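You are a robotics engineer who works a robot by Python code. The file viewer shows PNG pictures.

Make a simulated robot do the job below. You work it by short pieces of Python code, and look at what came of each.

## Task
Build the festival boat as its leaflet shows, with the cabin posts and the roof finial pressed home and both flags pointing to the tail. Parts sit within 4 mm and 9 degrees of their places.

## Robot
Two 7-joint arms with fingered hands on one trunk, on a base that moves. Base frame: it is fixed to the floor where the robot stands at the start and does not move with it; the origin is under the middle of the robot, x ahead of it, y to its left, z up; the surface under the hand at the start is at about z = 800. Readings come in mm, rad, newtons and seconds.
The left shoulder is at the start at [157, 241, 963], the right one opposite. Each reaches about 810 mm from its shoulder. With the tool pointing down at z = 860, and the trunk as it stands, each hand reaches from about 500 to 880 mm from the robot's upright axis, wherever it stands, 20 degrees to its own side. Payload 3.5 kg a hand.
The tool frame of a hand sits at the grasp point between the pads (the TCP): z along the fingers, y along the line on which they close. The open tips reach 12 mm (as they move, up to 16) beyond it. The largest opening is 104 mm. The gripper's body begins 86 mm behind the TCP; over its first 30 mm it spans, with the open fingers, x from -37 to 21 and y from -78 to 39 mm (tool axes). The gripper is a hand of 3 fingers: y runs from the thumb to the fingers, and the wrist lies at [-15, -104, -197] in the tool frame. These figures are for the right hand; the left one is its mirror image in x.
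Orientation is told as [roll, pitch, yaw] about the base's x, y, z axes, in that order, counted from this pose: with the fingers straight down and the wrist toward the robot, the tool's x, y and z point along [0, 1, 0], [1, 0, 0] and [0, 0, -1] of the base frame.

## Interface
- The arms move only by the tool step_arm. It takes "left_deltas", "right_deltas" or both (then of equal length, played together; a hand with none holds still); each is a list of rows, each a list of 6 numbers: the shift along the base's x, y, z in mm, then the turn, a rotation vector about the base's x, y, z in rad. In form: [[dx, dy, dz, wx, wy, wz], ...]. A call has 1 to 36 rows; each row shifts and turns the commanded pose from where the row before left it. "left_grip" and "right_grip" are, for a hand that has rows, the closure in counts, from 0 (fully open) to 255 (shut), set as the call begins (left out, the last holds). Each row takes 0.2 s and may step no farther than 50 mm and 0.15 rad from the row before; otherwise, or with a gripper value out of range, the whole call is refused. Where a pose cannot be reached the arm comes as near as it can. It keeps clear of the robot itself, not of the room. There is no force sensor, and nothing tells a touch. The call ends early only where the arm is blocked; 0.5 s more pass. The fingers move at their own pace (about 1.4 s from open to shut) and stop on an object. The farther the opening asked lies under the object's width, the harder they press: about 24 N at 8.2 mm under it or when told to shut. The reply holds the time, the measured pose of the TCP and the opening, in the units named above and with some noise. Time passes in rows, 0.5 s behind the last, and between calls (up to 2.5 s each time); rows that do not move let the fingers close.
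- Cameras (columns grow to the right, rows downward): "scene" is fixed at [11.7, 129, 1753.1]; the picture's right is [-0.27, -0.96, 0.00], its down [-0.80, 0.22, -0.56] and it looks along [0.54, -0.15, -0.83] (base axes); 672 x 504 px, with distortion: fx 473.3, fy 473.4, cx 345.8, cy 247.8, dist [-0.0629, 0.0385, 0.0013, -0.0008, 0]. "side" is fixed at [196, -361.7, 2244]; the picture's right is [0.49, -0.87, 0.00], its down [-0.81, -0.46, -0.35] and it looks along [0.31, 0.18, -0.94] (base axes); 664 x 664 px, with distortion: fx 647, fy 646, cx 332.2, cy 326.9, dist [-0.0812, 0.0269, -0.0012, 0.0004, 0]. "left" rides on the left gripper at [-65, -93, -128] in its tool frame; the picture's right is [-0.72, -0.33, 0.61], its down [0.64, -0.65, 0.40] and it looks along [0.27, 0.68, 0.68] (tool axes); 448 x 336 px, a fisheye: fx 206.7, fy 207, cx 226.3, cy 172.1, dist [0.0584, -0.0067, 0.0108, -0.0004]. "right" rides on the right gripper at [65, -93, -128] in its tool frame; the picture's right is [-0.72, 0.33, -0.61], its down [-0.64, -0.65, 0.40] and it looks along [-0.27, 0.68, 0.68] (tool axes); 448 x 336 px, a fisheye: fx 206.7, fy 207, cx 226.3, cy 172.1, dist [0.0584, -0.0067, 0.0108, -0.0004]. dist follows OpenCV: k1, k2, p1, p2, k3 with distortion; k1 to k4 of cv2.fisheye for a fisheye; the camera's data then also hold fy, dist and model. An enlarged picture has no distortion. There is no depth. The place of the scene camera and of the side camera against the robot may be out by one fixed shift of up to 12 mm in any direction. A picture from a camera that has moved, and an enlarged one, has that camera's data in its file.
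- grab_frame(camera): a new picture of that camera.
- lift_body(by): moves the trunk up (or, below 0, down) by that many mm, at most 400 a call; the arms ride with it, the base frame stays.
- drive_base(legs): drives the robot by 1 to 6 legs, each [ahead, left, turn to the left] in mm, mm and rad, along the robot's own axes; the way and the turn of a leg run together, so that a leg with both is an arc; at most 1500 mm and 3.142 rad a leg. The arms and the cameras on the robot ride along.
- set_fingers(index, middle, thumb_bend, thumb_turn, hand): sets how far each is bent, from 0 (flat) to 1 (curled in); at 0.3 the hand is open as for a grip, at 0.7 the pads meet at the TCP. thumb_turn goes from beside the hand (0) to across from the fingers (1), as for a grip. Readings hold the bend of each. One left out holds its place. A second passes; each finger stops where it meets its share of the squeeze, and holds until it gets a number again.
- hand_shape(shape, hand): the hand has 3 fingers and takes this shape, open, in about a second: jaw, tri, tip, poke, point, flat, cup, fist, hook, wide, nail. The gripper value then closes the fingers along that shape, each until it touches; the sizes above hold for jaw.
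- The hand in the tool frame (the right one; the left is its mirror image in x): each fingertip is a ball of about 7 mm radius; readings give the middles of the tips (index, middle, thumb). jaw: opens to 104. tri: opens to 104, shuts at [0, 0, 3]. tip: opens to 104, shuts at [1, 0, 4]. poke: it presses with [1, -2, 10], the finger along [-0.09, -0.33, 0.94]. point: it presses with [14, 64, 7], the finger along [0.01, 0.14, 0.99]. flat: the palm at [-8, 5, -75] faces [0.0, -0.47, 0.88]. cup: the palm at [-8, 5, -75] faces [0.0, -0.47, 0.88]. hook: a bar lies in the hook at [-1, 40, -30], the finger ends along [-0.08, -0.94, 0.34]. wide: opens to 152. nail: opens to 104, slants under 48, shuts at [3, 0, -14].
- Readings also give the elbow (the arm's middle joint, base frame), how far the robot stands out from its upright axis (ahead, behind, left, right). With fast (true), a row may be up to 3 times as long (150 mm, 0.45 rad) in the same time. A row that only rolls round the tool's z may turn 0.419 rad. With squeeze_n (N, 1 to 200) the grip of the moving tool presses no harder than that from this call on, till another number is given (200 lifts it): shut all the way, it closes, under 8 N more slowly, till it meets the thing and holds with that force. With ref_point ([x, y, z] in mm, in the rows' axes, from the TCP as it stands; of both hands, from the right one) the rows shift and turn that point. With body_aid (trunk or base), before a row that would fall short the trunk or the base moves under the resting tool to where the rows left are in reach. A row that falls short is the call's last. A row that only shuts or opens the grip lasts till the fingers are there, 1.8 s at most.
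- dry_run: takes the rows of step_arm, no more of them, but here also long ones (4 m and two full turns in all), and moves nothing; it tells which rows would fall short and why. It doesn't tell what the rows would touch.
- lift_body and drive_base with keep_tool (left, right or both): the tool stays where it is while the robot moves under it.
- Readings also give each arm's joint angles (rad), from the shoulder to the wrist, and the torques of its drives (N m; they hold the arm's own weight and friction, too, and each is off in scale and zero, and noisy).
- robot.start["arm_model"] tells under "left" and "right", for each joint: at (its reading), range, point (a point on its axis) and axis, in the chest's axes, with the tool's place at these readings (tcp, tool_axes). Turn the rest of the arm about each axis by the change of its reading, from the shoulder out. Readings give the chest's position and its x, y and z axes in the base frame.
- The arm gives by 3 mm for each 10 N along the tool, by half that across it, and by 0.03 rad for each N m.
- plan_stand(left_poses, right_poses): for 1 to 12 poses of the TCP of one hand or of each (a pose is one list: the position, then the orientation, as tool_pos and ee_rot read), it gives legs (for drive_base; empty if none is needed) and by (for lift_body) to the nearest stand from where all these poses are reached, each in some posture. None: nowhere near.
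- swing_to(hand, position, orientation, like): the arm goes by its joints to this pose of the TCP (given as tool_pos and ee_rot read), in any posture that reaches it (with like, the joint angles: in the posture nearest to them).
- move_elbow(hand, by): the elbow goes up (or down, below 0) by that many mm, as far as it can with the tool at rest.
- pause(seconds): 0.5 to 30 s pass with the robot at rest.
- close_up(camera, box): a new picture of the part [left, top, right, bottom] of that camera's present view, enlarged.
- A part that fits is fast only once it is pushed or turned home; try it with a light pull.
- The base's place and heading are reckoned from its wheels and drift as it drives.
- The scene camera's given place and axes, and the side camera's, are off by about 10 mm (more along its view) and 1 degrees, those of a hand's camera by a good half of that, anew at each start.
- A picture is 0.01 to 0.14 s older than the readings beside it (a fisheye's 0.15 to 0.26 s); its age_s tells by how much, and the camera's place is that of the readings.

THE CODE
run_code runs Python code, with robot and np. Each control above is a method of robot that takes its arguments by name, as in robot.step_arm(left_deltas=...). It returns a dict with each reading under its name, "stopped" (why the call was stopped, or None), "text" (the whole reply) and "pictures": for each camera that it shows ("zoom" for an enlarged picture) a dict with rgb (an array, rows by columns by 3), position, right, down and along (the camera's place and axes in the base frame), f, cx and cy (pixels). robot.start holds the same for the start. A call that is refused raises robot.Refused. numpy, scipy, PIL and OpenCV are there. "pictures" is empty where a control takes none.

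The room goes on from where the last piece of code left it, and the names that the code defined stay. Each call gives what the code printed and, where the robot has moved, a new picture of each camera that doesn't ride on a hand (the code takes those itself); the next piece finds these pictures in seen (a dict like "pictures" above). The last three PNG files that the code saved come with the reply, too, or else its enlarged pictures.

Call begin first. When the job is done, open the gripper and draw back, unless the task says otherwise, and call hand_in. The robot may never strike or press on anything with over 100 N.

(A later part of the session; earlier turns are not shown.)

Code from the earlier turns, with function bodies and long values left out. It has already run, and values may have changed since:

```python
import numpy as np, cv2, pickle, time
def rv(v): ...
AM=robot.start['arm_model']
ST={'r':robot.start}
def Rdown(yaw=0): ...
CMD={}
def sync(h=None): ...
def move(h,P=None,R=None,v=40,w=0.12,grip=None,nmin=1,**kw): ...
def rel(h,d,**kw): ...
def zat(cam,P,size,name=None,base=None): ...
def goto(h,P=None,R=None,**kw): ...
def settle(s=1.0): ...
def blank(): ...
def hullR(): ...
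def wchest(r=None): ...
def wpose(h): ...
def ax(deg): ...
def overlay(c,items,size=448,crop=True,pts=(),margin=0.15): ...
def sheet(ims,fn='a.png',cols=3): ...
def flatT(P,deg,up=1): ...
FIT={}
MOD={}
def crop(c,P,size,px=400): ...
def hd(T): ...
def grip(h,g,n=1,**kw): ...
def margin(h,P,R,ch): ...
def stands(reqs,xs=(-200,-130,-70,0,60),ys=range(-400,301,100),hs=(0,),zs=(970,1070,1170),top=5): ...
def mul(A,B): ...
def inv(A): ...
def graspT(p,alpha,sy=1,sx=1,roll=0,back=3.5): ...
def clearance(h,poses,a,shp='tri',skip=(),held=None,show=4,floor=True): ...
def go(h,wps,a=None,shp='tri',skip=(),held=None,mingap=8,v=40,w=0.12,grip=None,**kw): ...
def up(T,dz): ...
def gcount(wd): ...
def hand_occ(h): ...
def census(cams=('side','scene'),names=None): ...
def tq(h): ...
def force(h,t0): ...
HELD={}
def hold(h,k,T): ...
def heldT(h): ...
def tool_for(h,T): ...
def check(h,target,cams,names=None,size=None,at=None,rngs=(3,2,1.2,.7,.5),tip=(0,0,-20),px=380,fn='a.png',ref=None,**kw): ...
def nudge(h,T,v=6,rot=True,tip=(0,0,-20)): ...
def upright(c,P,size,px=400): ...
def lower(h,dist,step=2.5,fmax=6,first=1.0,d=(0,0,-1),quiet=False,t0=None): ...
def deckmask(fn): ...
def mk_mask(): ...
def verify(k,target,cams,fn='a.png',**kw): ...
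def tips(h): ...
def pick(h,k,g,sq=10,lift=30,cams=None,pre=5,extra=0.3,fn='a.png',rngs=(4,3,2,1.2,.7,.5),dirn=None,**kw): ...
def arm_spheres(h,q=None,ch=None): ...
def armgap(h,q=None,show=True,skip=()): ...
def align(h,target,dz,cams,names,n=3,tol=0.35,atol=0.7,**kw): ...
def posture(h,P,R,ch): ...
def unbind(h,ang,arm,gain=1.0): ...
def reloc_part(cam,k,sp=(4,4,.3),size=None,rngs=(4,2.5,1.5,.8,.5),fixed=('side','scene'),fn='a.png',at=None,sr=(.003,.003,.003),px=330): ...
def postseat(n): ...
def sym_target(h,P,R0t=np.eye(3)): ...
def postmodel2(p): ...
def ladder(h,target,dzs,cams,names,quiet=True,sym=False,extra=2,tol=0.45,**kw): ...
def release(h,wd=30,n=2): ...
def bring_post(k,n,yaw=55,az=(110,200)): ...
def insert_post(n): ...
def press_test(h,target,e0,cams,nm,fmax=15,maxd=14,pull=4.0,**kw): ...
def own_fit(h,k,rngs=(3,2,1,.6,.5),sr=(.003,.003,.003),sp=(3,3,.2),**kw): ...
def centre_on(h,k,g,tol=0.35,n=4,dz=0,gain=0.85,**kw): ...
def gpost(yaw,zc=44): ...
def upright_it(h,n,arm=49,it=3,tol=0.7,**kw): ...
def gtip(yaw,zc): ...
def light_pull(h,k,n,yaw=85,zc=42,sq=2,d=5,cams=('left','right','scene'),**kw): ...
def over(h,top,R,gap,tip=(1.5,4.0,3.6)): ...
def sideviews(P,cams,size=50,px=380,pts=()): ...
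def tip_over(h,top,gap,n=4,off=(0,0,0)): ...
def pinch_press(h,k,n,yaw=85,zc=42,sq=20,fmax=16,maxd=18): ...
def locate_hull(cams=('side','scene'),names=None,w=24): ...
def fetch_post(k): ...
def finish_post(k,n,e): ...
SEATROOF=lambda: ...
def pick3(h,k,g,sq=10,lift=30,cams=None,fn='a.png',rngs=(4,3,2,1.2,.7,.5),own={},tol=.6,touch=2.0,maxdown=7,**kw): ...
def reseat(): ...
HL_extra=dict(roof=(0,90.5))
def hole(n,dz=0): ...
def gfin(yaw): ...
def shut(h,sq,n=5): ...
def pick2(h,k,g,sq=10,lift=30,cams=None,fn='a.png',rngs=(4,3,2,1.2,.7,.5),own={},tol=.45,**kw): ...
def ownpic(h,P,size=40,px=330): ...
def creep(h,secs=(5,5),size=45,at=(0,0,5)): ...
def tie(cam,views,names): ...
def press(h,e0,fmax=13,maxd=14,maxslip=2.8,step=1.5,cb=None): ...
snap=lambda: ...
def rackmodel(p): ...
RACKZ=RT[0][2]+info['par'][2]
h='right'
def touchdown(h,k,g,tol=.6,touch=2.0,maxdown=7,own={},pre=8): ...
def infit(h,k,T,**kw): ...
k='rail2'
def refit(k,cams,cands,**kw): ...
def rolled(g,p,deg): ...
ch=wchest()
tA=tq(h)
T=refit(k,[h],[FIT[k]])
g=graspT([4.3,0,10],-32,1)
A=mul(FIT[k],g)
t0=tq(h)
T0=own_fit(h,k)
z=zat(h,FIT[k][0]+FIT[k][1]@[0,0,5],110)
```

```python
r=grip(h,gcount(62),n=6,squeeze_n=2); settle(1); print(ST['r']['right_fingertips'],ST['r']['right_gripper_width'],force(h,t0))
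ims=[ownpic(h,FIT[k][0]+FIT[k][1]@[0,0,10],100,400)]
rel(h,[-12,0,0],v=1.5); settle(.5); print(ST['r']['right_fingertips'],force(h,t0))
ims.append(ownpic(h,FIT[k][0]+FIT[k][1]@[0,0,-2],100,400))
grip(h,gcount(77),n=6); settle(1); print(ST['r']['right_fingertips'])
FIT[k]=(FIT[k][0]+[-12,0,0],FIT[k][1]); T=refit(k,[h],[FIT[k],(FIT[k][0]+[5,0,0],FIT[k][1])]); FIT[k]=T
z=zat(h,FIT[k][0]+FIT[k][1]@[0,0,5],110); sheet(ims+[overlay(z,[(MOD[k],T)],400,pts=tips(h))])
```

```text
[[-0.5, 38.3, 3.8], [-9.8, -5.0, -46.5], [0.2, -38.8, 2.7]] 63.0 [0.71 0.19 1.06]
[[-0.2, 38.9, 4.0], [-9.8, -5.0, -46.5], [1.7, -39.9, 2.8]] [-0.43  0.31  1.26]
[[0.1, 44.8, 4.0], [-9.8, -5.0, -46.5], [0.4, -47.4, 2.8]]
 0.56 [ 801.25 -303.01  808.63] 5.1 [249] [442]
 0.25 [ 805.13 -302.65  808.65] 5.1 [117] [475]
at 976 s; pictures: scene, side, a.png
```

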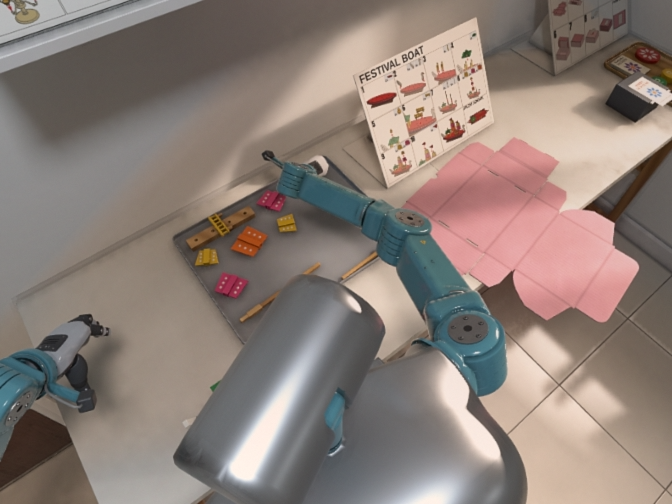

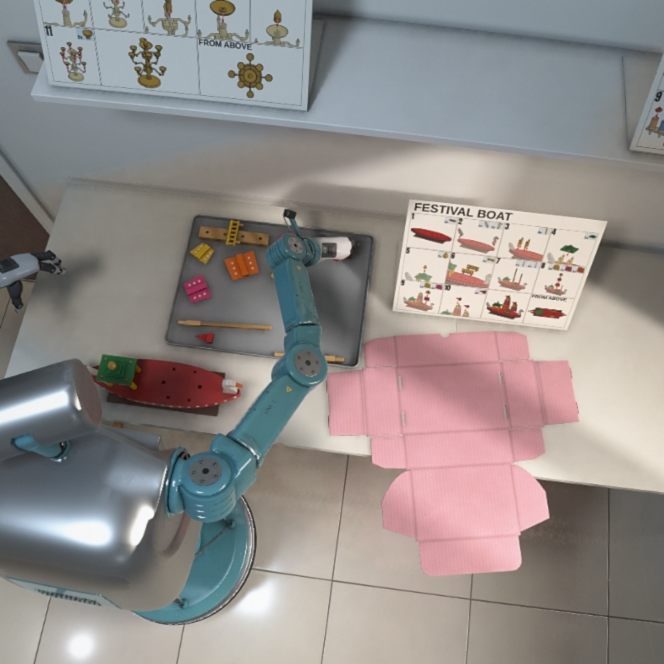

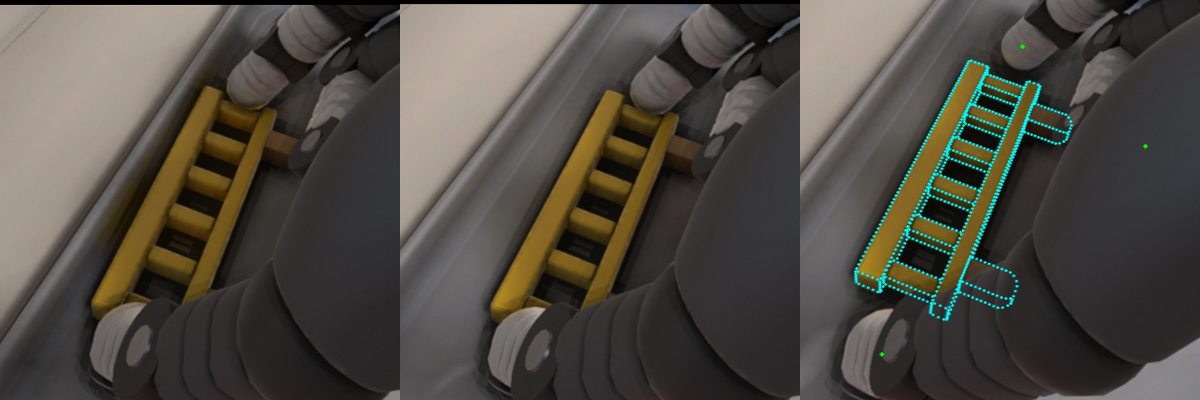

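```python
g=rolled(graspT([3.3,0,19],-28,1),[3.3,0,19],0.5); A=mul(FIT[k],g); print(margin(h,*A,wchest()))
rel(h,[0,0,8],v=4)
T0=touchdown(h,k,g,touch=2.5,maxdown=8,pre=6); print(ST['r']['right_fingertips'])
print(mul(inv(T0),(tips(h)[0],np.eye(3)))[0],mul(inv(T0),(tips(h)[2],np.eye(3)))[0])
def pinch_test(h,k,T0,sq=4,lift=7,n=3,dt=2.5,**kw):
    r=shut(h,sq); settle(1); r=ST['r']; print(' closed',r[h+'_fingertips'],r[h+'_gripper_width'],force(h,ST['t0']))
    T1=own_fit(h,k,**kw); g2=mul(inv(T1),wpose(h)); print(' part moved',T1[0]-T0[0]); ims=[]
    rel(h,[0,0,lift],v=3); settle(.5); print(' lifted',ST['r'][h+'_fingertips'])
    T=mul(wpose(h),inv(g2))
    for i in range(n):
        if i: settle(dt)
        T,im=infit(h,k,T); ims.append(im)
    sheet(ims); return T
if (tips(h)[[0,2],2]-804.4).max()<8.8: T=pinch_test(h,k,T0)
else: blank()
```

```text
0.3181195434344396
  centre [-1.33  0.56 -2.04] tool axes [-2.08 -0.7   1.21]
  centre [ 0.62  0.35 -0.47] tool axes [ 0.36 -0.29  0.71]
  centre [ 0.12 -0.67 -1.16] tool axes [-0.49  0.67  1.06]
  centre [-0.78 -0.11 -0.04] tool axes [-0.71  0.04 -0.33]
 touch ['-0.6', '0.1', '1.3', '1.8', '2.7'] off [-0.44 -0.93  0.73] tips z [ 8.03 47.76  8.92] F [ 0.21 -0.19  2.46]
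[[0.1, 44.8, 4.0], [-9.8, -5.0, -46.5], [0.9, -46.7, 3.0]]
[ 3.78 45.67 18.91] [  4.74 -45.84  18.93]
at 985 s; pictures: scene, side, z.png
```

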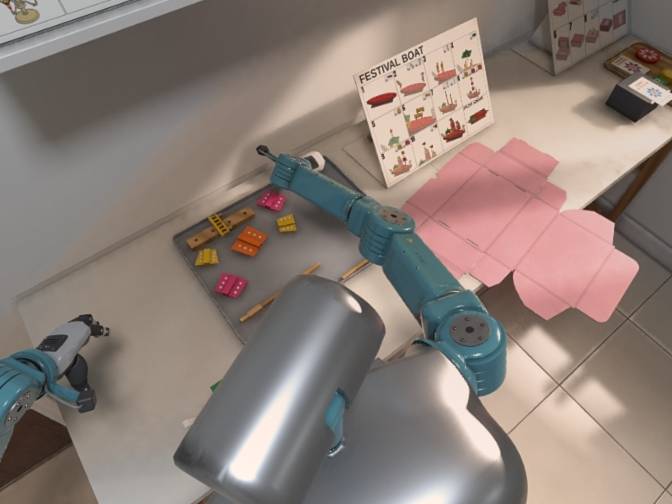

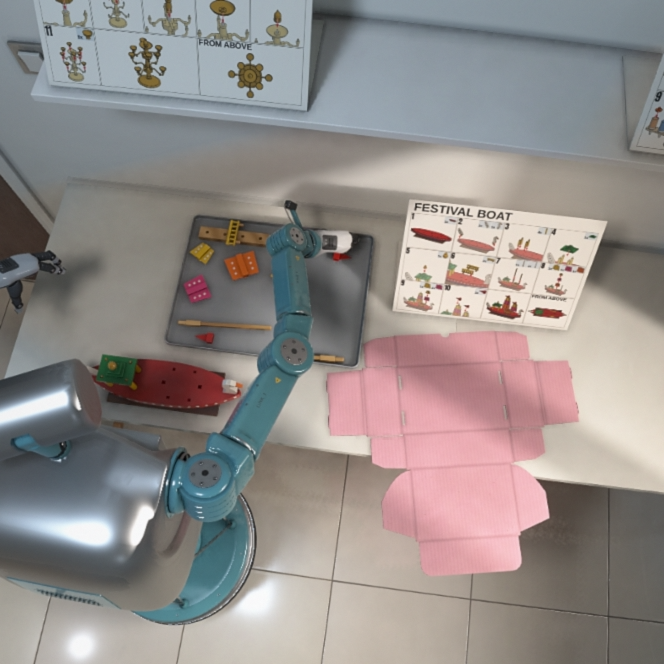

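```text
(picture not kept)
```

```python
rel(h,[0,0,-1]); settle(.5); print(force(h,ST['t0']),tips(h)[:,2]-804.4,ST['r']['right_fingertips'])
T=pinch_test(h,k,T0,sq=4,lift=8)
```

```text
[ 0.41 -0.63  2.96] [ 6.93 46.76  8.25] [[0.1, 44.8, 4.0], [-9.8, -5.0, -46.5], [-0.6, -47.3, 1.9]]
 closed [[0.2, 36.8, 4.0], [-9.2, -3.9, -55.4], [2.2, -41.7, 3.3]] 63.2 [ 0.95 -0.22  2.72]
 part moved [-0.3   2.79 -0.03]
 lifted [[0.1, 33.1, 4.7], [-9.2, -3.9, -55.4], [1.6, -37.3, 2.4]]
 P [ 800.26 -301.37  814.99] x [ 0.02 -0.06  1.  ] tips in part [ 5.14 35.46 19.74] [  3.13 -34.95  21.33] 106/274 54.1
 P [ 800.52 -301.45  813.77] x [ 0.01 -0.14  0.99] tips in part [ 8.69 34.64 19.62] [  0.98 -35.37  21.12] 148/285 54.1
 P [ 799.74 -296.63  813.17] x [-0.    0.08  1.  ] tips in part [ 1.21 40.3  19.38] [  9.24 -29.72  20.31] 159/261 54.1
at 996 s; pictures: scene, side, a.png
```

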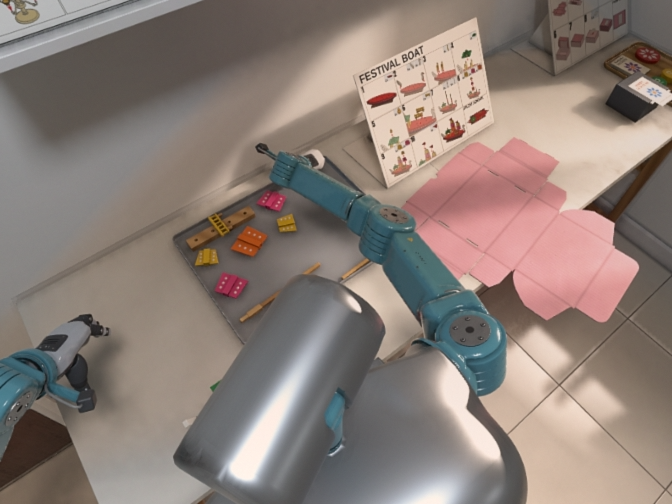

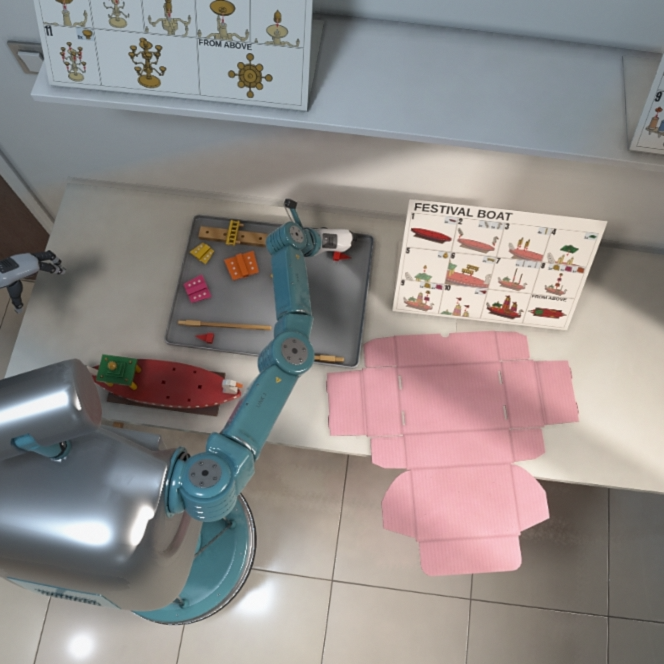

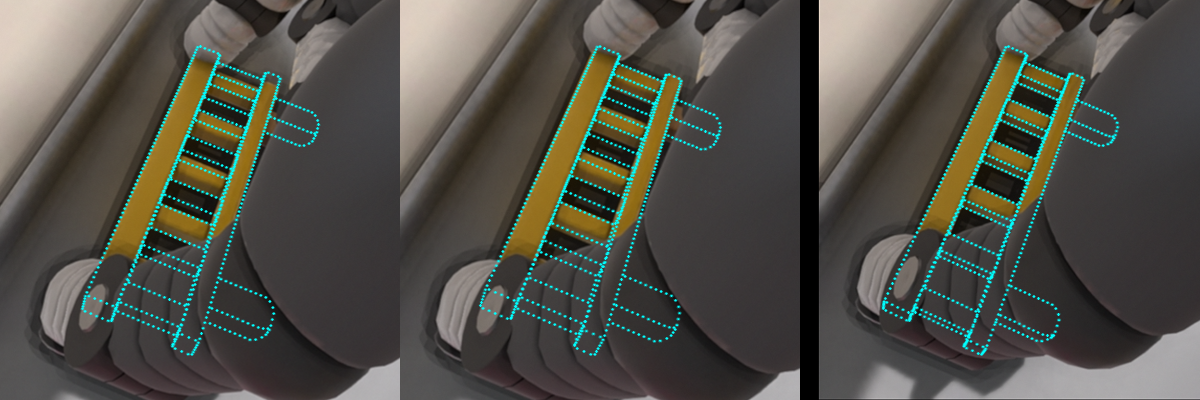

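```python
rel(h,[0,0,8],v=2,grip=gcount(78)); settle(1); rel(h,[0,0,22],v=8); settle(.7)
T=refit(k,[h],[flatT(FIT[k][0]+[0,dy,0],hd(FIT[k])) for dy in (0,5,10,15,20)]); FIT[k]=T
z=zat(h,FIT[k][0]+FIT[k][1]@[0,0,-10],170); sheet([overlay(z,[(MOD[k],T),(MOD['flag2'],FIT['flag2'])],600,crop=False)])
for n in ('flag2','pink2','y2'):
    V=MOD[n]['V']@FIT[n][1].T+FIT[n][0]; print(n,V.min(0),V.max(0))
```

```text
0.47 [ 800.01 -296.36  808.63] 5.0 [130] [274]
 0.47 [ 800.01 -296.35  808.63] 5.0 [128] [274]
 0.39 [ 798.98 -284.38  808.63] 4.6 [88] [223]
flag2 [ 765.46 -345.5   804.6 ] [ 788.24 -301.16  818.35]
pink2 [ 748.11 -229.    804.58] [ 824.94 -155.18  818.5 ]
y2 [ 672.89 -211.55  804.49] [ 729.53 -158.32  818.41]
at 1000 s; pictures: scene, side, a.png
```

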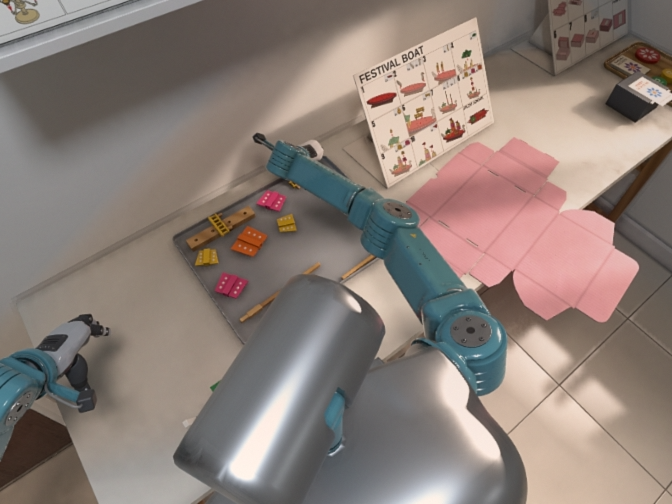

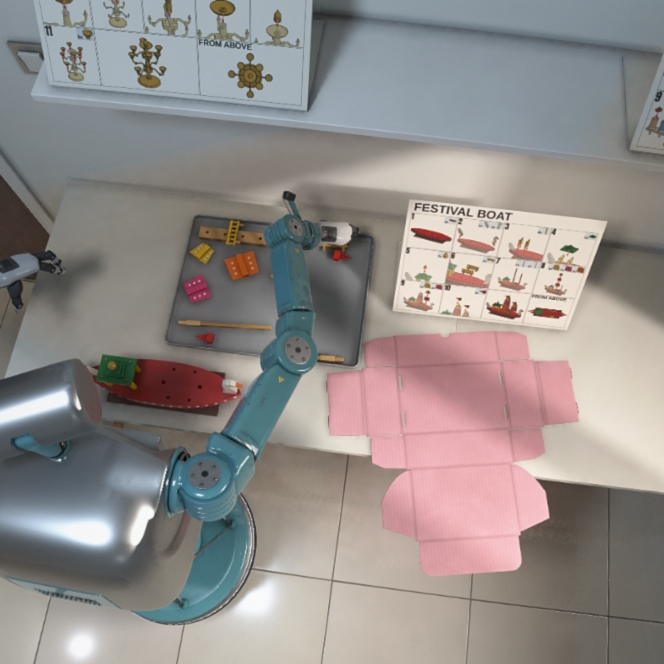

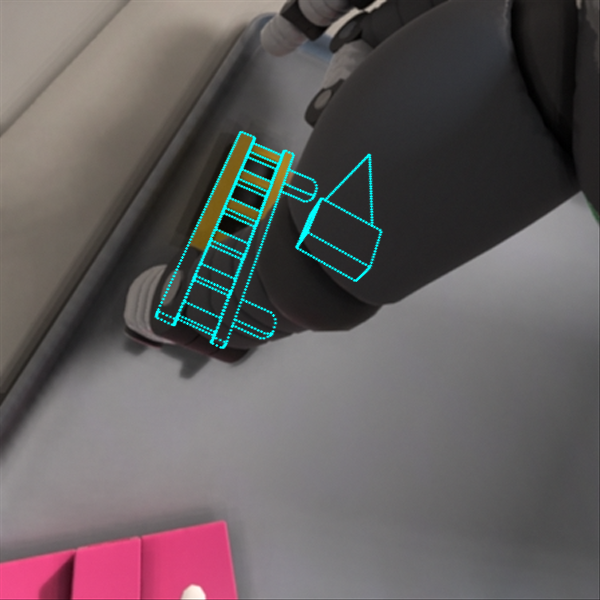

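```python
def railat(C,th): return flatT([C[0]-10*np.cos(np.radians(th)),C[1]-10*np.sin(np.radians(th)),808.63],th)
g=graspT([4.3,0,10],-30,1); A=mul(FIT[k],g)
way=[((815,-290),6),((815,-278),12),((806,-274),30),((795,-272),48),((780,-268),70),((765,-265),90)]
W_=[mul(railat(*w),g) for w in way]
for w,P_ in zip(way,W_): print(w,'%.2f'%margin(h,*P_,wchest()),end=''); clearance(h,[P_],40,'tip',skip=(k,),held=(k,inv(g)),floor=False)
goto(h,*up(A,12),v=6); settle(.6); t0=tq(h)
goto(h,*up(A,5),v=3); settle(.6); print(force(h,t0))
e=centre_on(h,k,g,tol=.8,n=2,gain=.75,dz=3)
ok,d=lower(h,3,step=.75,fmax=2.5,t0=t0); print(tips(h)[:,2]-804.4)
T0=own_fit(h,k); print(mul(inv(T0),(tips(h)[0],np.eye(3)))[0],mul(inv(T0),(tips(h)[2],np.eye(3)))[0])
z=zat(h,FIT[k][0]+FIT[k][1]@[0,0,5],110); sheet([overlay(z,[(MOD[k],T0)],400,pts=tips(h))],cols=2)
```

```text
((815, -290), 6) 0.47 gaps: flag2 7.7 (part @0), pink2 20.8 (thumb @0), rim 21.8 (part @0), wall 65.8 (part @0)
((815, -278), 12) 0.56 gaps: flag2 10.2 (part @0), pink2 10.7 (thumb @0), rim 18.5 (part @0), wall 61.7 (part @0)
((806, -274), 30) 0.76 gaps: pink2 3.9 (thumb @0), flag2 10.0 (part @0), rim 18.4 (index @0), y2 52.4 (thumb @0)
((795, -272), 48) 0.81 gaps: flag2 8.6 (part @0), pink2 11.8 (part @0), rim 18.5 (index @0), y2 42.7 (thumb @0)
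((780, -268), 70) 0.69 gaps: flag2 8.0 (part @0), rim 22.6 (index @0), pink2 24.7 (part @0), y2 39.5 (thumb @0)
((765, -265), 90) 0.41 gaps: flag2 14.5 (part @0), pink2 24.2 (part @0), rim 32.8 (index @0), y2 42.5 (part @0)
[-0.05  0.18  0.08]
  centre [-1.72  1.04 -1.07] tool axes [-1.94 -1.18  0.1 ]
  centre [0.88 0.19 0.47] tool axes [ 1.01 -0.11  0.04]
  centre [ 0.32  0.1  -0.58] tool axes [-0.01 -0.07  0.67]
 lower 0.8:[-0.4, 0.3, 0.1] 1.5:[-0.7, 0.2, 0.8] 2.2:[0.1, -0.1, 0.6] 3.0:[0.0, 0.1, 0.4]
 moved [ 1.34  0.9  -4.44] cmd 3.0 F [-0.37  0.19  0.49]
[ 6.79 46.49  7.71]
[ 2.77 46.11 10.4 ] [  3.48 -46.59  10.19]
at 1008 s; pictures: scene, side, a.png
```

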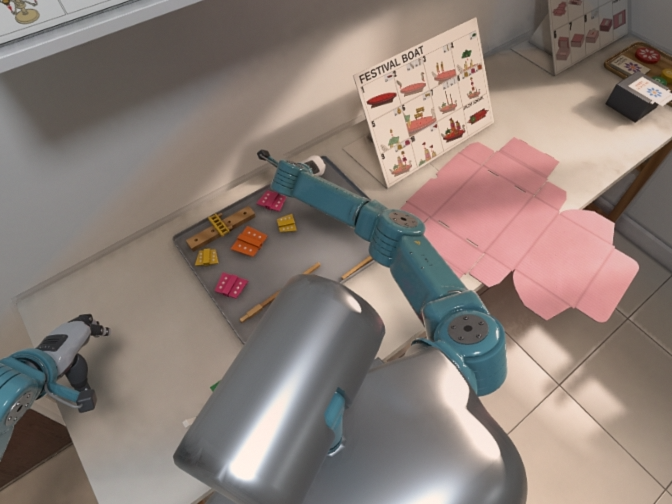

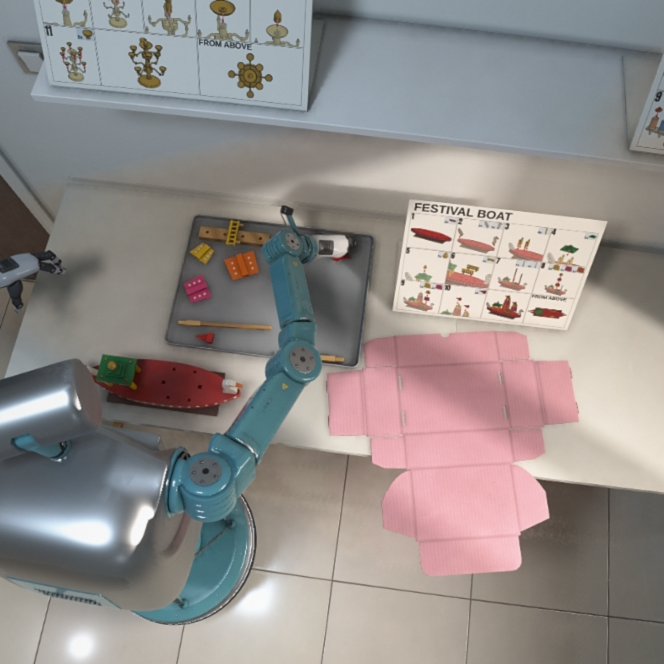

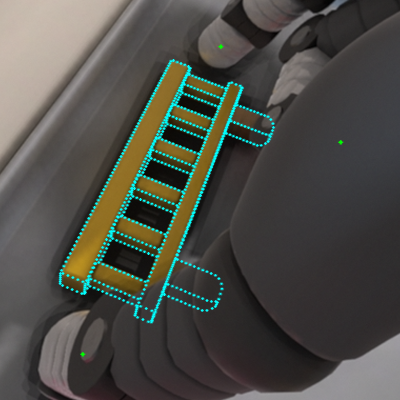

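```python
r=grip(h,gcount(62),n=6,squeeze_n=2); settle(1); print(ST['r']['right_fingertips'],ST['r']['right_gripper_width'],force(h,t0))
rel(h,[0,0,.8]); settle(.5); sync(h)
T0=own_fit(h,k); gg=mul(inv(T0),wpose(h)); ims=[]
way=[((815,-290),6),((815,-280),12),((807,-277),30),((795,-273),48),((780,-268),70),((765,-265),90)]
for i,w in enumerate(way):
    Tw=railat(*w); move(h,*mul(Tw,gg),v=3,w=.04)
    if i in(1,3,5):
        settle(.5); FIT[k]=Tw; T=own_fit(h,k,sr=(.003,.003,.05)); print(w,T[0]-Tw[0],hd(T),ST['r']['right_gripper_width'],tips(h)[:,2]-804.4); FIT[k]=T
        ims.append(overlay(zat(h,T[0],130),[(MOD[k],T)],400))
        if np.linalg.norm(T[0]-Tw[0])>3.5: break
sheet(ims); armgap(h)
```

```text
[[0.8, 38.3, 3.8], [-9.3, -3.6, -51.6], [1.3, -39.6, 2.4]] 64.3 [0.51 0.7  1.21]
((815, -280), 12) [0.5  0.3  0.02] 11.681268944003689 62.7 [ 9.99 50.73 11.33]
((795, -273), 48) [ 0.8  -0.26  0.03] 47.64669562562973 61.4 [ 8.51 49.13  9.2 ]
((765, -265), 90) [ 0.32 -0.86  0.03] 89.77991926358244 62.1 [ 9.22 49.6   9.63]
 arm right leaflet 55, rim 126, mastS 129
at 1025 s; pictures: scene, side, a.png
```

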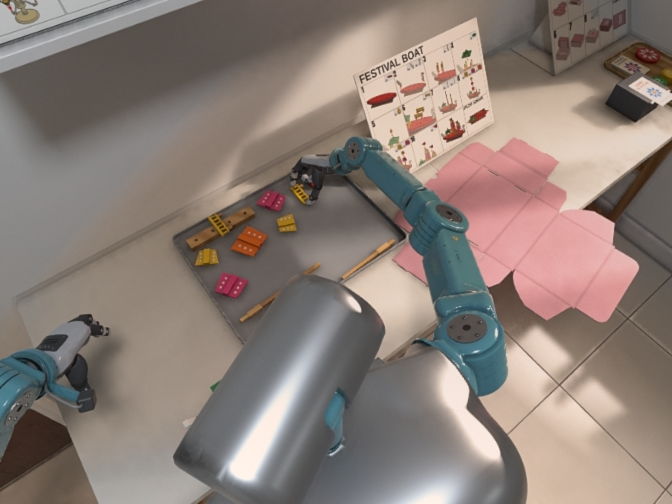

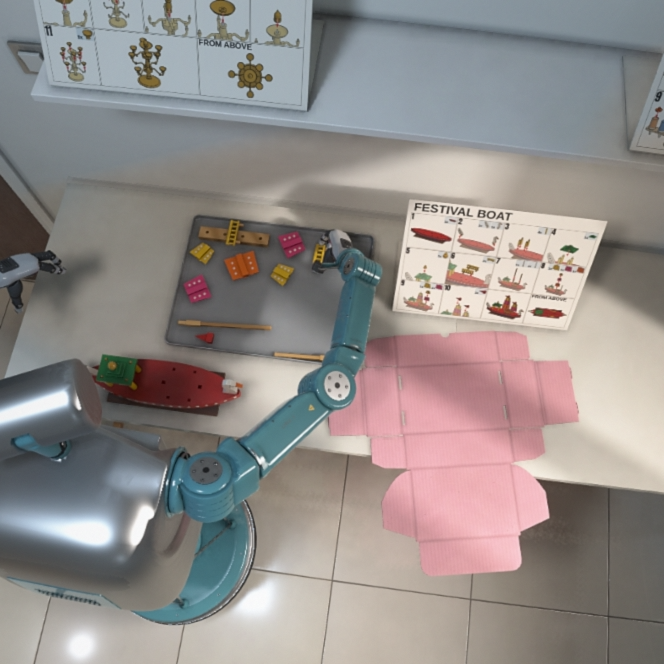

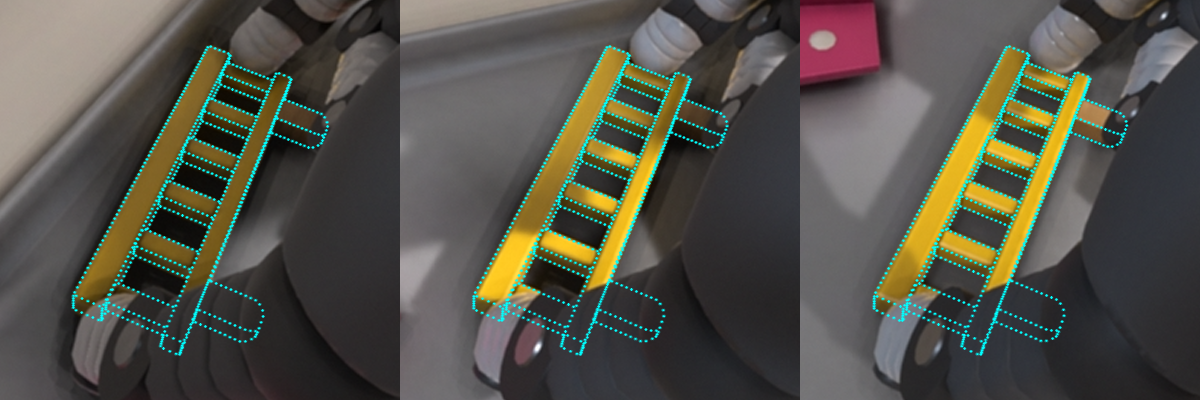

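```python
T,im=infit(h,k,FIT[k]); gg=mul(inv(T),wpose(h)); ims=[im]
rel(h,[0,0,6],v=2); settle(.5); T=mul(wpose(h),inv(gg))
for i in range(3):
    if i: settle(3)
    T,im=infit(h,k,T); ims.append(im)
sheet(ims,cols=4)
```

```text
P [ 765.24 -275.83  808.92] x [0.01 0.01 1.  ] tips in part [ 5.16 38.63 11.07] [  4.88 -37.57   9.81] 278/382 62.1
 P [ 764.82 -274.94  808.64] x [0.01 0.   1.  ] tips in part [10.56 38.56 10.58] [ 11.1  -38.05   8.98] 292/378 63.0
 P [ 764.95 -274.96  808.53] x [0.01 0.   1.  ] tips in part [10.56 38.46 10.67] [ 11.18 -38.16   9.04] 298/378 63.0
 P [ 765.01 -274.93  808.46] x [0.01 0.   1.  ] tips in part [10.62 38.4  10.65] [ 11.24 -38.22   9.03] 298/378 63.0
at 1033 s; pictures: scene, side, a.png
```

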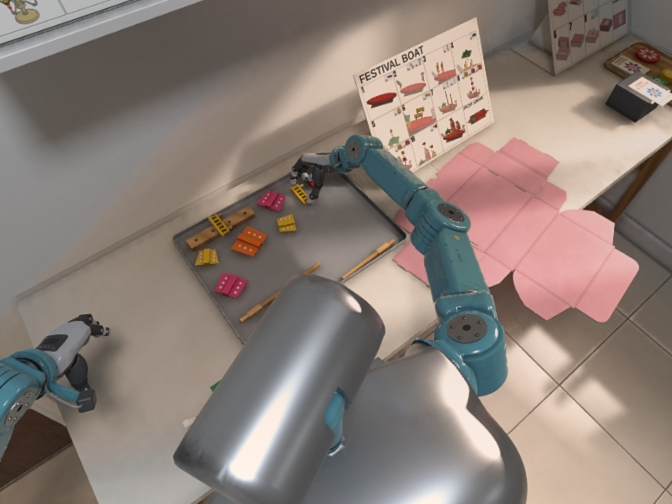

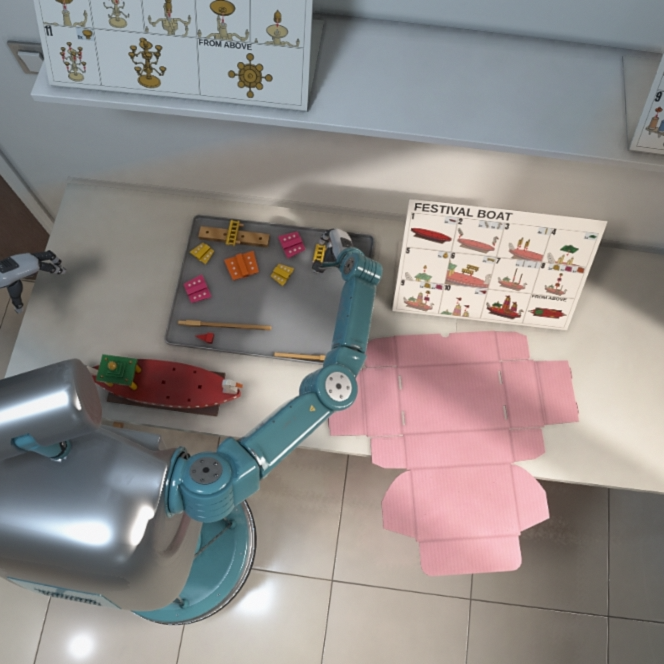

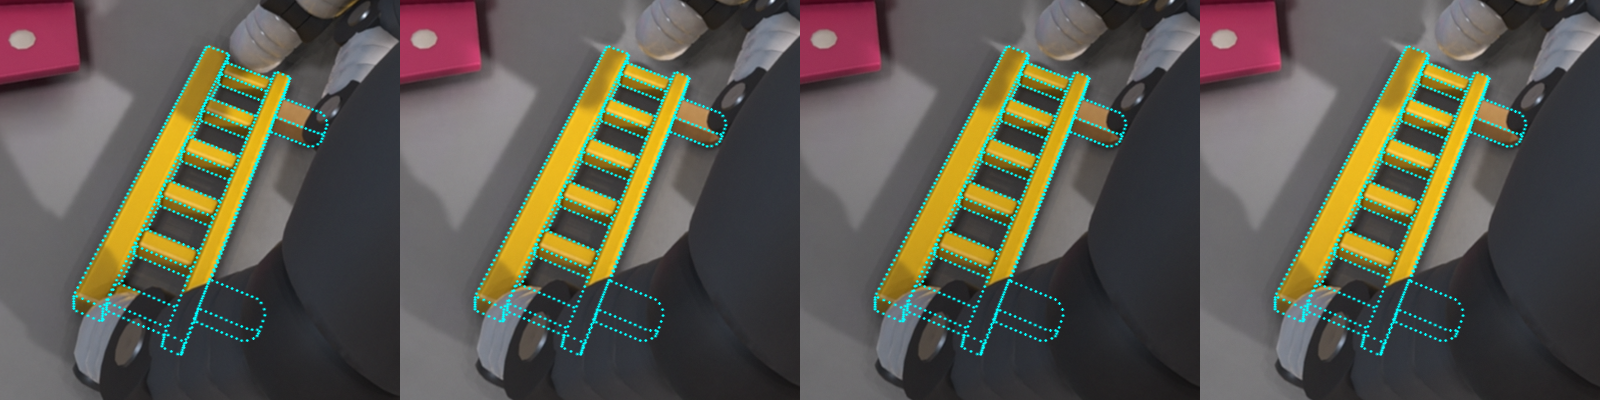

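```python
FIT[k]=flatT([*T[0][:2],808.55],hd(T)); grip(h,gcount(76),n=4); rel(h,[0,0,15],v=8)
g=graspT([3.6,0,19],0,1); A=mul(FIT[k],g); print(margin(h,*A,wchest()))
go(h,[up(A,25)],shp='tip',mingap=3,v=15); settle(.7); print(ST['r']['right_fingertips']); reloc_part(h,k,fn=None)
T0=touchdown(h,k,g); print(ST['r']['right_fingertips'])
print(mul(inv(T0),(tips(h)[0],np.eye(3)))[0],mul(inv(T0),(tips(h)[2],np.eye(3)))[0])
T=pinch_test(h,k,T0,sq=4,lift=7)
```

```text
0.7446588035596179
 gaps: rail2 17.7 (thumb @0), floor 21.9 (thumb @0), flag2 34.2 (middle @0)
[[0.3, 44.9, 4.3], [-8.9, -3.3, -46.8], [0.1, -45.7, 3.0]]
 fixed cams: rail2 [ 0.66 -0.52  0.  ] ['5/95', '184/322']
 own cam: drift [-0.32  0.42  0.11] 287/394
  centre [ 1.89 -0.47 -4.24] tool axes [-0.49  1.88  4.24]
  centre [ 0.4  -0.14 -1.63] tool axes [-0.15  0.4   1.63]
  centre [-1.12 -0.36  0.65] tool axes [-0.35 -1.12 -0.65]
  centre [ 0.45 -0.07  0.49] tool axes [-0.07  0.45 -0.49]
 touch ['0.1', '0.1', '-0.4', '-0.4', '1.2', '2.2'] off [-0.53 -1.15 -1.03] tips z [ 6.21 56.84  7.04] F [ 1.2  -0.34  1.69]
[[-0.7, 46.1, 3.9], [-8.9, -3.3, -46.8], [0.1, -45.7, 3.0]]
[ 2.28 45.58 17.5 ] [  2.97 -46.22  17.63]
 closed [[0.4, 37.8, 4.4], [-9.7, -3.5, -53.5], [-0.1, -40.8, 3.5]] 62.9 [1.25 0.1  2.2 ]
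 part moved [-1.47 -0.05  0.06]
 lifted [[0.4, 37.8, 4.4], [-9.7, -3.5, -53.5], [-0.1, -40.8, 3.5]]
 P [ 761.88 -273.64  812.57] x [ 0.02 -0.05  1.  ] tips in part [ 1.59 39.59 18.39] [  1.31 -39.02  18.03] 241/337 62.8
 P [ 761.83 -273.53  812.63] x [ 0.02 -0.05  1.  ] tips in part [ 1.49 39.64 18.38] [  1.18 -38.96  17.99] 242/337 62.8
 P [ 761.79 -273.29  812.46] x [ 0.01 -0.05  1.  ] tips in part [ 1.52 39.55 18.44] [  1.31 -39.05  17.48] 239/337 62.5
at 1055 s; pictures: scene, side, a.png
```

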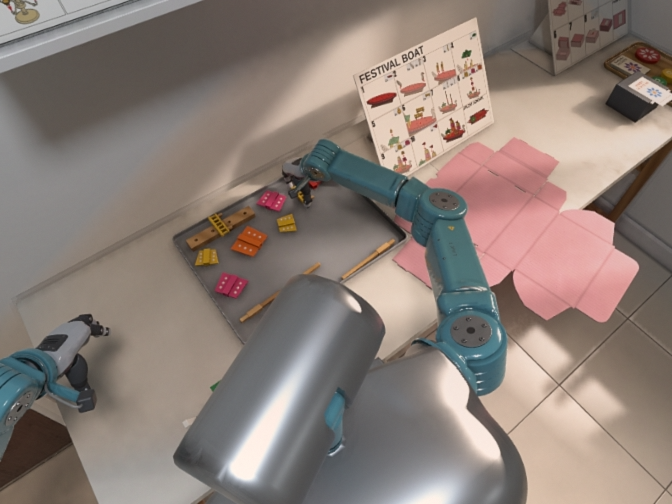

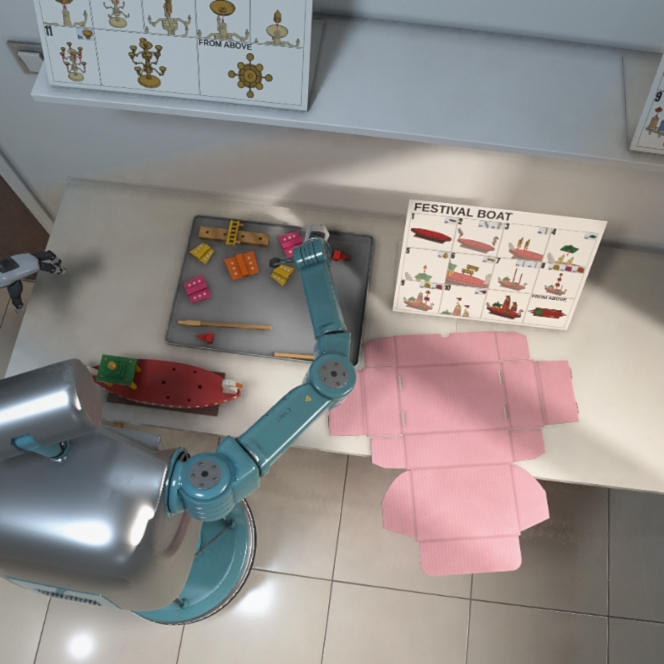

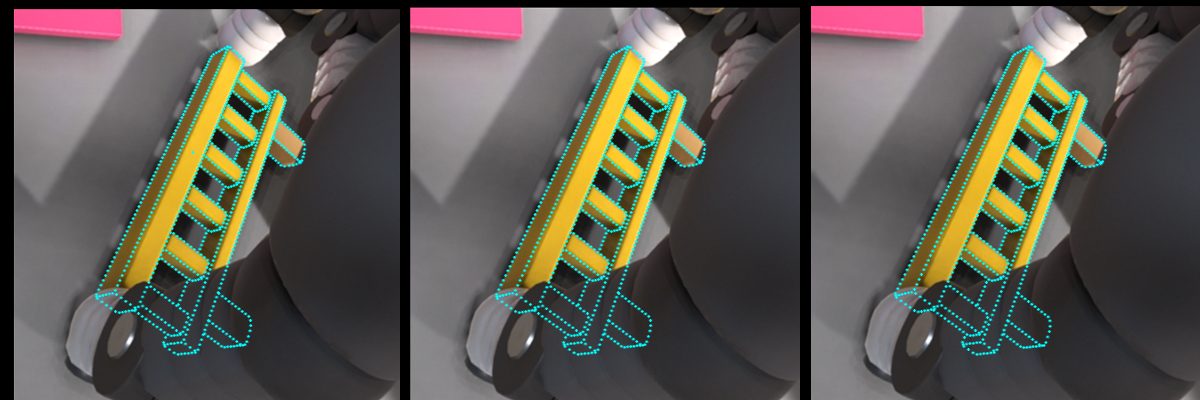

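```python
hold(h,k,T); FIT[k]=T
Tt=flatT([786.5,-124,RACKZ+3.9],91.7); A=tool_for(h,Tt); P,R=wpose(h)
go(h,[(P+[0,0,32],R),up(A,20)],a=40,shp='tip',held=HELD[h],mingap=2,v=25); settle(.7)
T,im=infit(h,k,heldT(h)); hold(h,k,T); FIT[k]=T
nudge(h,up(Tt,5),v=5,tip=(0,0,10)); print(heldT(h)[0])
ok,d=lower(h,7.5,step=.75,fmax=1.8)
T,im2=infit(h,k,heldT(h)); hold(h,k,T); FIT[k]=T
sheet([im,im2])
```

```text
gaps: floor 3.4 (index @0), flag2 16.1 (part @0), rack 20.4 (part @9)
 P [ 788.56 -122.94  845.21] x [-0.01  0.    1.  ] tips in part [ 1.8  39.38 18.52] [  2.23 -39.22  17.96] 236/338 62.5
[ 785.54 -126.07  828.03]
 lower 1.8:[-0.6, -0.4, 0.4] 2.5:[-0.7, -0.5, 0.7] 3.2:[-0.2, -0.3, 0.7] 4.0:[0.7, 0.0, 0.9] 4.8:[-0.4, -0.5, 2.5]
 moved [ 0.63  0.54 -4.19] cmd 4.75 F [ 0.29 -0.17  1.97]
 P [ 786.07 -125.96  825.33] x [ 0.01 -0.    1.  ] tips in part [ 0.72 39.46 19.01] [  0.54 -39.95  18.26] 245/334 62.5
at 1063 s; pictures: scene, side, a.png
```

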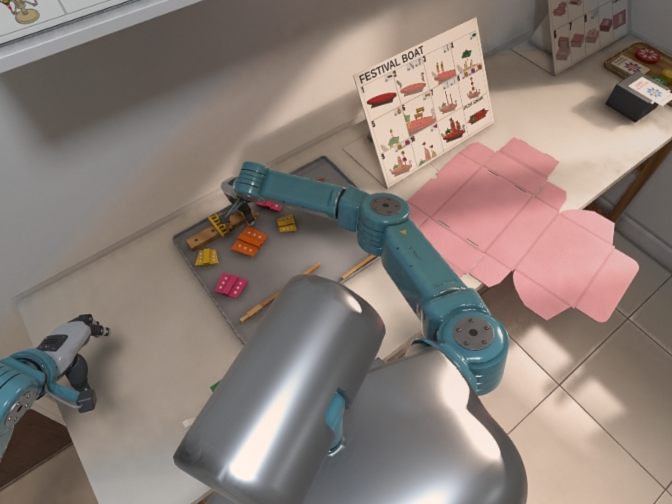

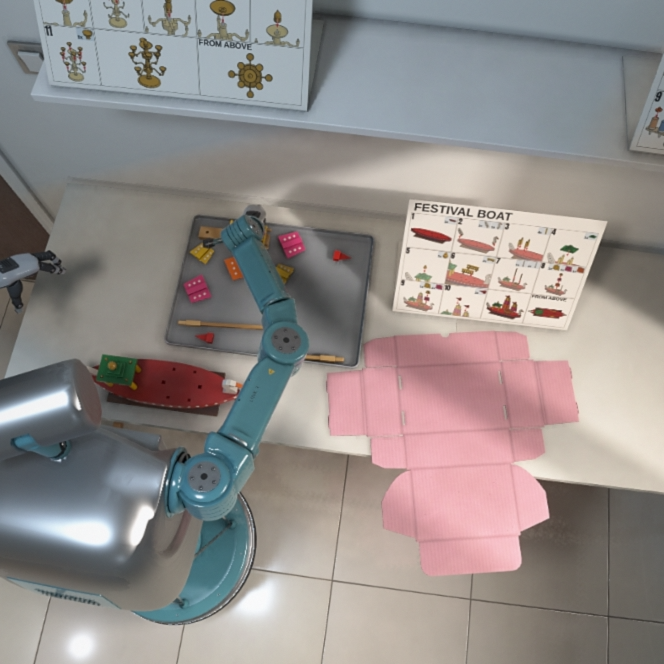

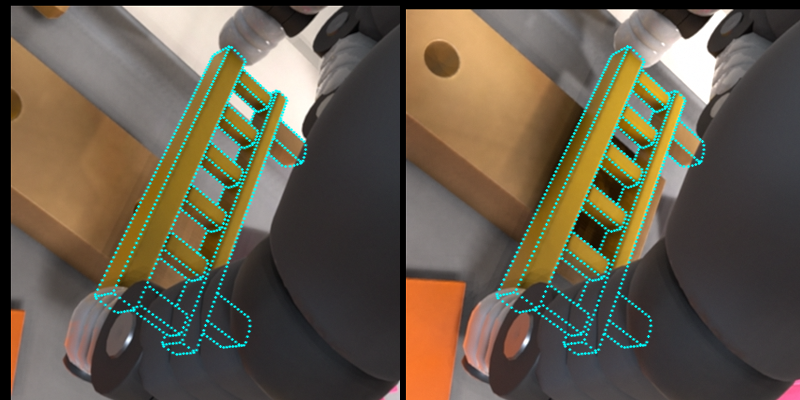

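```python
rel(h,[0,0,.6]); release(h,77,n=5); settle(.7); rel(h,[0,0,45],v=10)
FIT[k]=flatT([*FIT[k][0][:2],RACKZ+4.3],hd(FIT[k]))
go(h,[([640,-290,1000],Rdown(20))],shp='tip'); settle(.7)
for n in ('rail1','rail2'):
    FIT[n]=refit(n,['side','scene'],[FIT[n]])
HL_extra['railF']=(33,-41); HL_extra['railN']=(-33,-41)
def railseat(n,dz=0): return hole(n,dz),hullR()@rv([0,0,np.pi])
for al in (35,45,55,65):
    g=graspT([0,0,19],al,1); print('alpha',al)
    for n in ('rail1','rail2'): clearance('left',[mul(FIT[n],g)],46,'tip',skip=('rail1','rail2'))
    for n in ('railF','railN'): clearance('left',[mul(railseat(n),g)],46,'tip',skip=('rail1','rail2'))
    print(stands([('left',*mul(FIT['rail1'],g)),('left',*mul(FIT['rail2'],g))],xs=(20,55),ys=range(-350,1,50),zs=(1040,1110),top=3))
    print(stands([('left',*mul(railseat('railF'),g)),('left',*mul(railseat('railN'),g))],xs=(-260,-200,-140,-80),ys=range(-200,151,50),zs=(1040,1110),top=4))
```

```text
gaps: rail2 37.9 (thumb @0), wall 48.8 (index @0), orange 51.6 (thumb @0)
 0.76 [789.74 -55.65 824.03] 92.2 [403, 351] [504, 486]
 0.79 [ 787.26 -127.02  824.21] 91.7 [406, 373] [505, 486]
alpha 35
 gaps: floor 12.3 (thumb @0), rim 13.2 (index @0), orange 16.7 (thumb @0), rack 19.9 (middle @0)
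 gaps: orange 4.1 (thumb @0), floor 12.5 (thumb @0), rim 15.1 (index @0), rack 20.0 (middle @0)
 gaps: hull 11.3 (index @0), roof 34.4 (thumb @0), post0 39.0 (thumb @0), post1 40.0 (thumb @0)
 gaps: hull 11.3 (index @0), roof 43.0 (thumb @0), post1 45.4 (thumb @0), swan 52.0 (index @0)
[(0.82, 55, -250, 0, 1040), (0.79, 55, -150, 0, 1040), (0.78, 55, -200, 0, 1040)]
[(0.7, -260, 0, 0, 1110), (0.64, -260, 50, 0, 1040), (0.62, -260, -50, 0, 1110), (0.61, -260, 50, 0, 1110)]
alpha 45
 gaps: floor 12.3 (thumb @0), rim 13.1 (index @0), rack 14.6 (middle @0), orange 16.7 (thumb @0)
 gaps: orange 4.1 (thumb @0), floor 12.5 (thumb @0), rack 14.7 (middle @0), rim 14.8 (index @0)
 gaps: hull 11.3 (index @0), roof 34.7 (thumb @0), post0 38.9 (thumb @0), swan 40.2 (index @0)
 gaps: hull 11.3 (index @0), roof 41.1 (thumb @0), post1 44.9 (thumb @0), swan 52.1 (index @0)
[(0.76, 55, -100, 0, 1040), (0.74, 55, -200, 0, 1040), (0.74, 55, -150, 0, 1040)]
[(0.73, -260, 0, 0, 1110), (0.69, -260, -50, 0, 1110), (0.64, -260, -100, 0, 1110), (0.64, -260, 50, 0, 1040)]
alpha 55
 gaps: rack 8.7 (middle @0), floor 12.2 (thumb @0), rim 12.6 (index @0), orange 16.7 (thumb @0)
 gaps: orange 4.0 (thumb @0), rack 8.9 (middle @0), floor 12.4 (thumb @0), rim 14.2 (index @0)
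 gaps: hull 11.3 (index @0), roof 34.5 (thumb @0), post0 39.0 (thumb @0), swan 40.1 (index @0)
 gaps: hull 11.3 (index @0), roof 39.1 (thumb @0), post1 44.0 (thumb @0), swan 52.1 (index @0)
[(0.69, 55, -100, 0, 1040), (0.67, 55, -50, 0, 1040), (0.58, 55, -150, 0, 1040)]
[(0.8, -260, -50, 0, 1110), (0.75, -260, -100, 0, 1110), (0.74, -260, -200, 0, 1110), (0.74, -260, 0, 0, 1040)]
alpha 65
 gaps: rack 2.4 (middle @0), rim 11.4 (index @0), floor 12.1 (thumb @0), y1 13.7 (thumb @0)
 gaps: rack 2.5 (middle @0), orange 3.9 (thumb @0), floor 12.3 (thumb @0), rim 12.9 (index @0)
 gaps: hull 11.4 (index @0), roof 34.3 (thumb @0), post0 39.2 (thumb @0), swan 40.8 (index @0)
 gaps: hull 11.4 (index @0), roof 37.1 (thumb @0), post1 42.9 (thumb @0), swan 52.1 (index @0)
[(0.59, 55, -50, 0, 1040), (0.53, 55, -150, 0, 1040), (0.52, 55, 0, 0, 1040)]
[(0.89, -260, -200, 0, 1110), (0.88, -260, -150, 0, 1110), (0.87, -260, -100, 0, 1110), (0.8, -260, -50, 0, 1040)]
at 1070 s; pictures: scene, side, a.png
```

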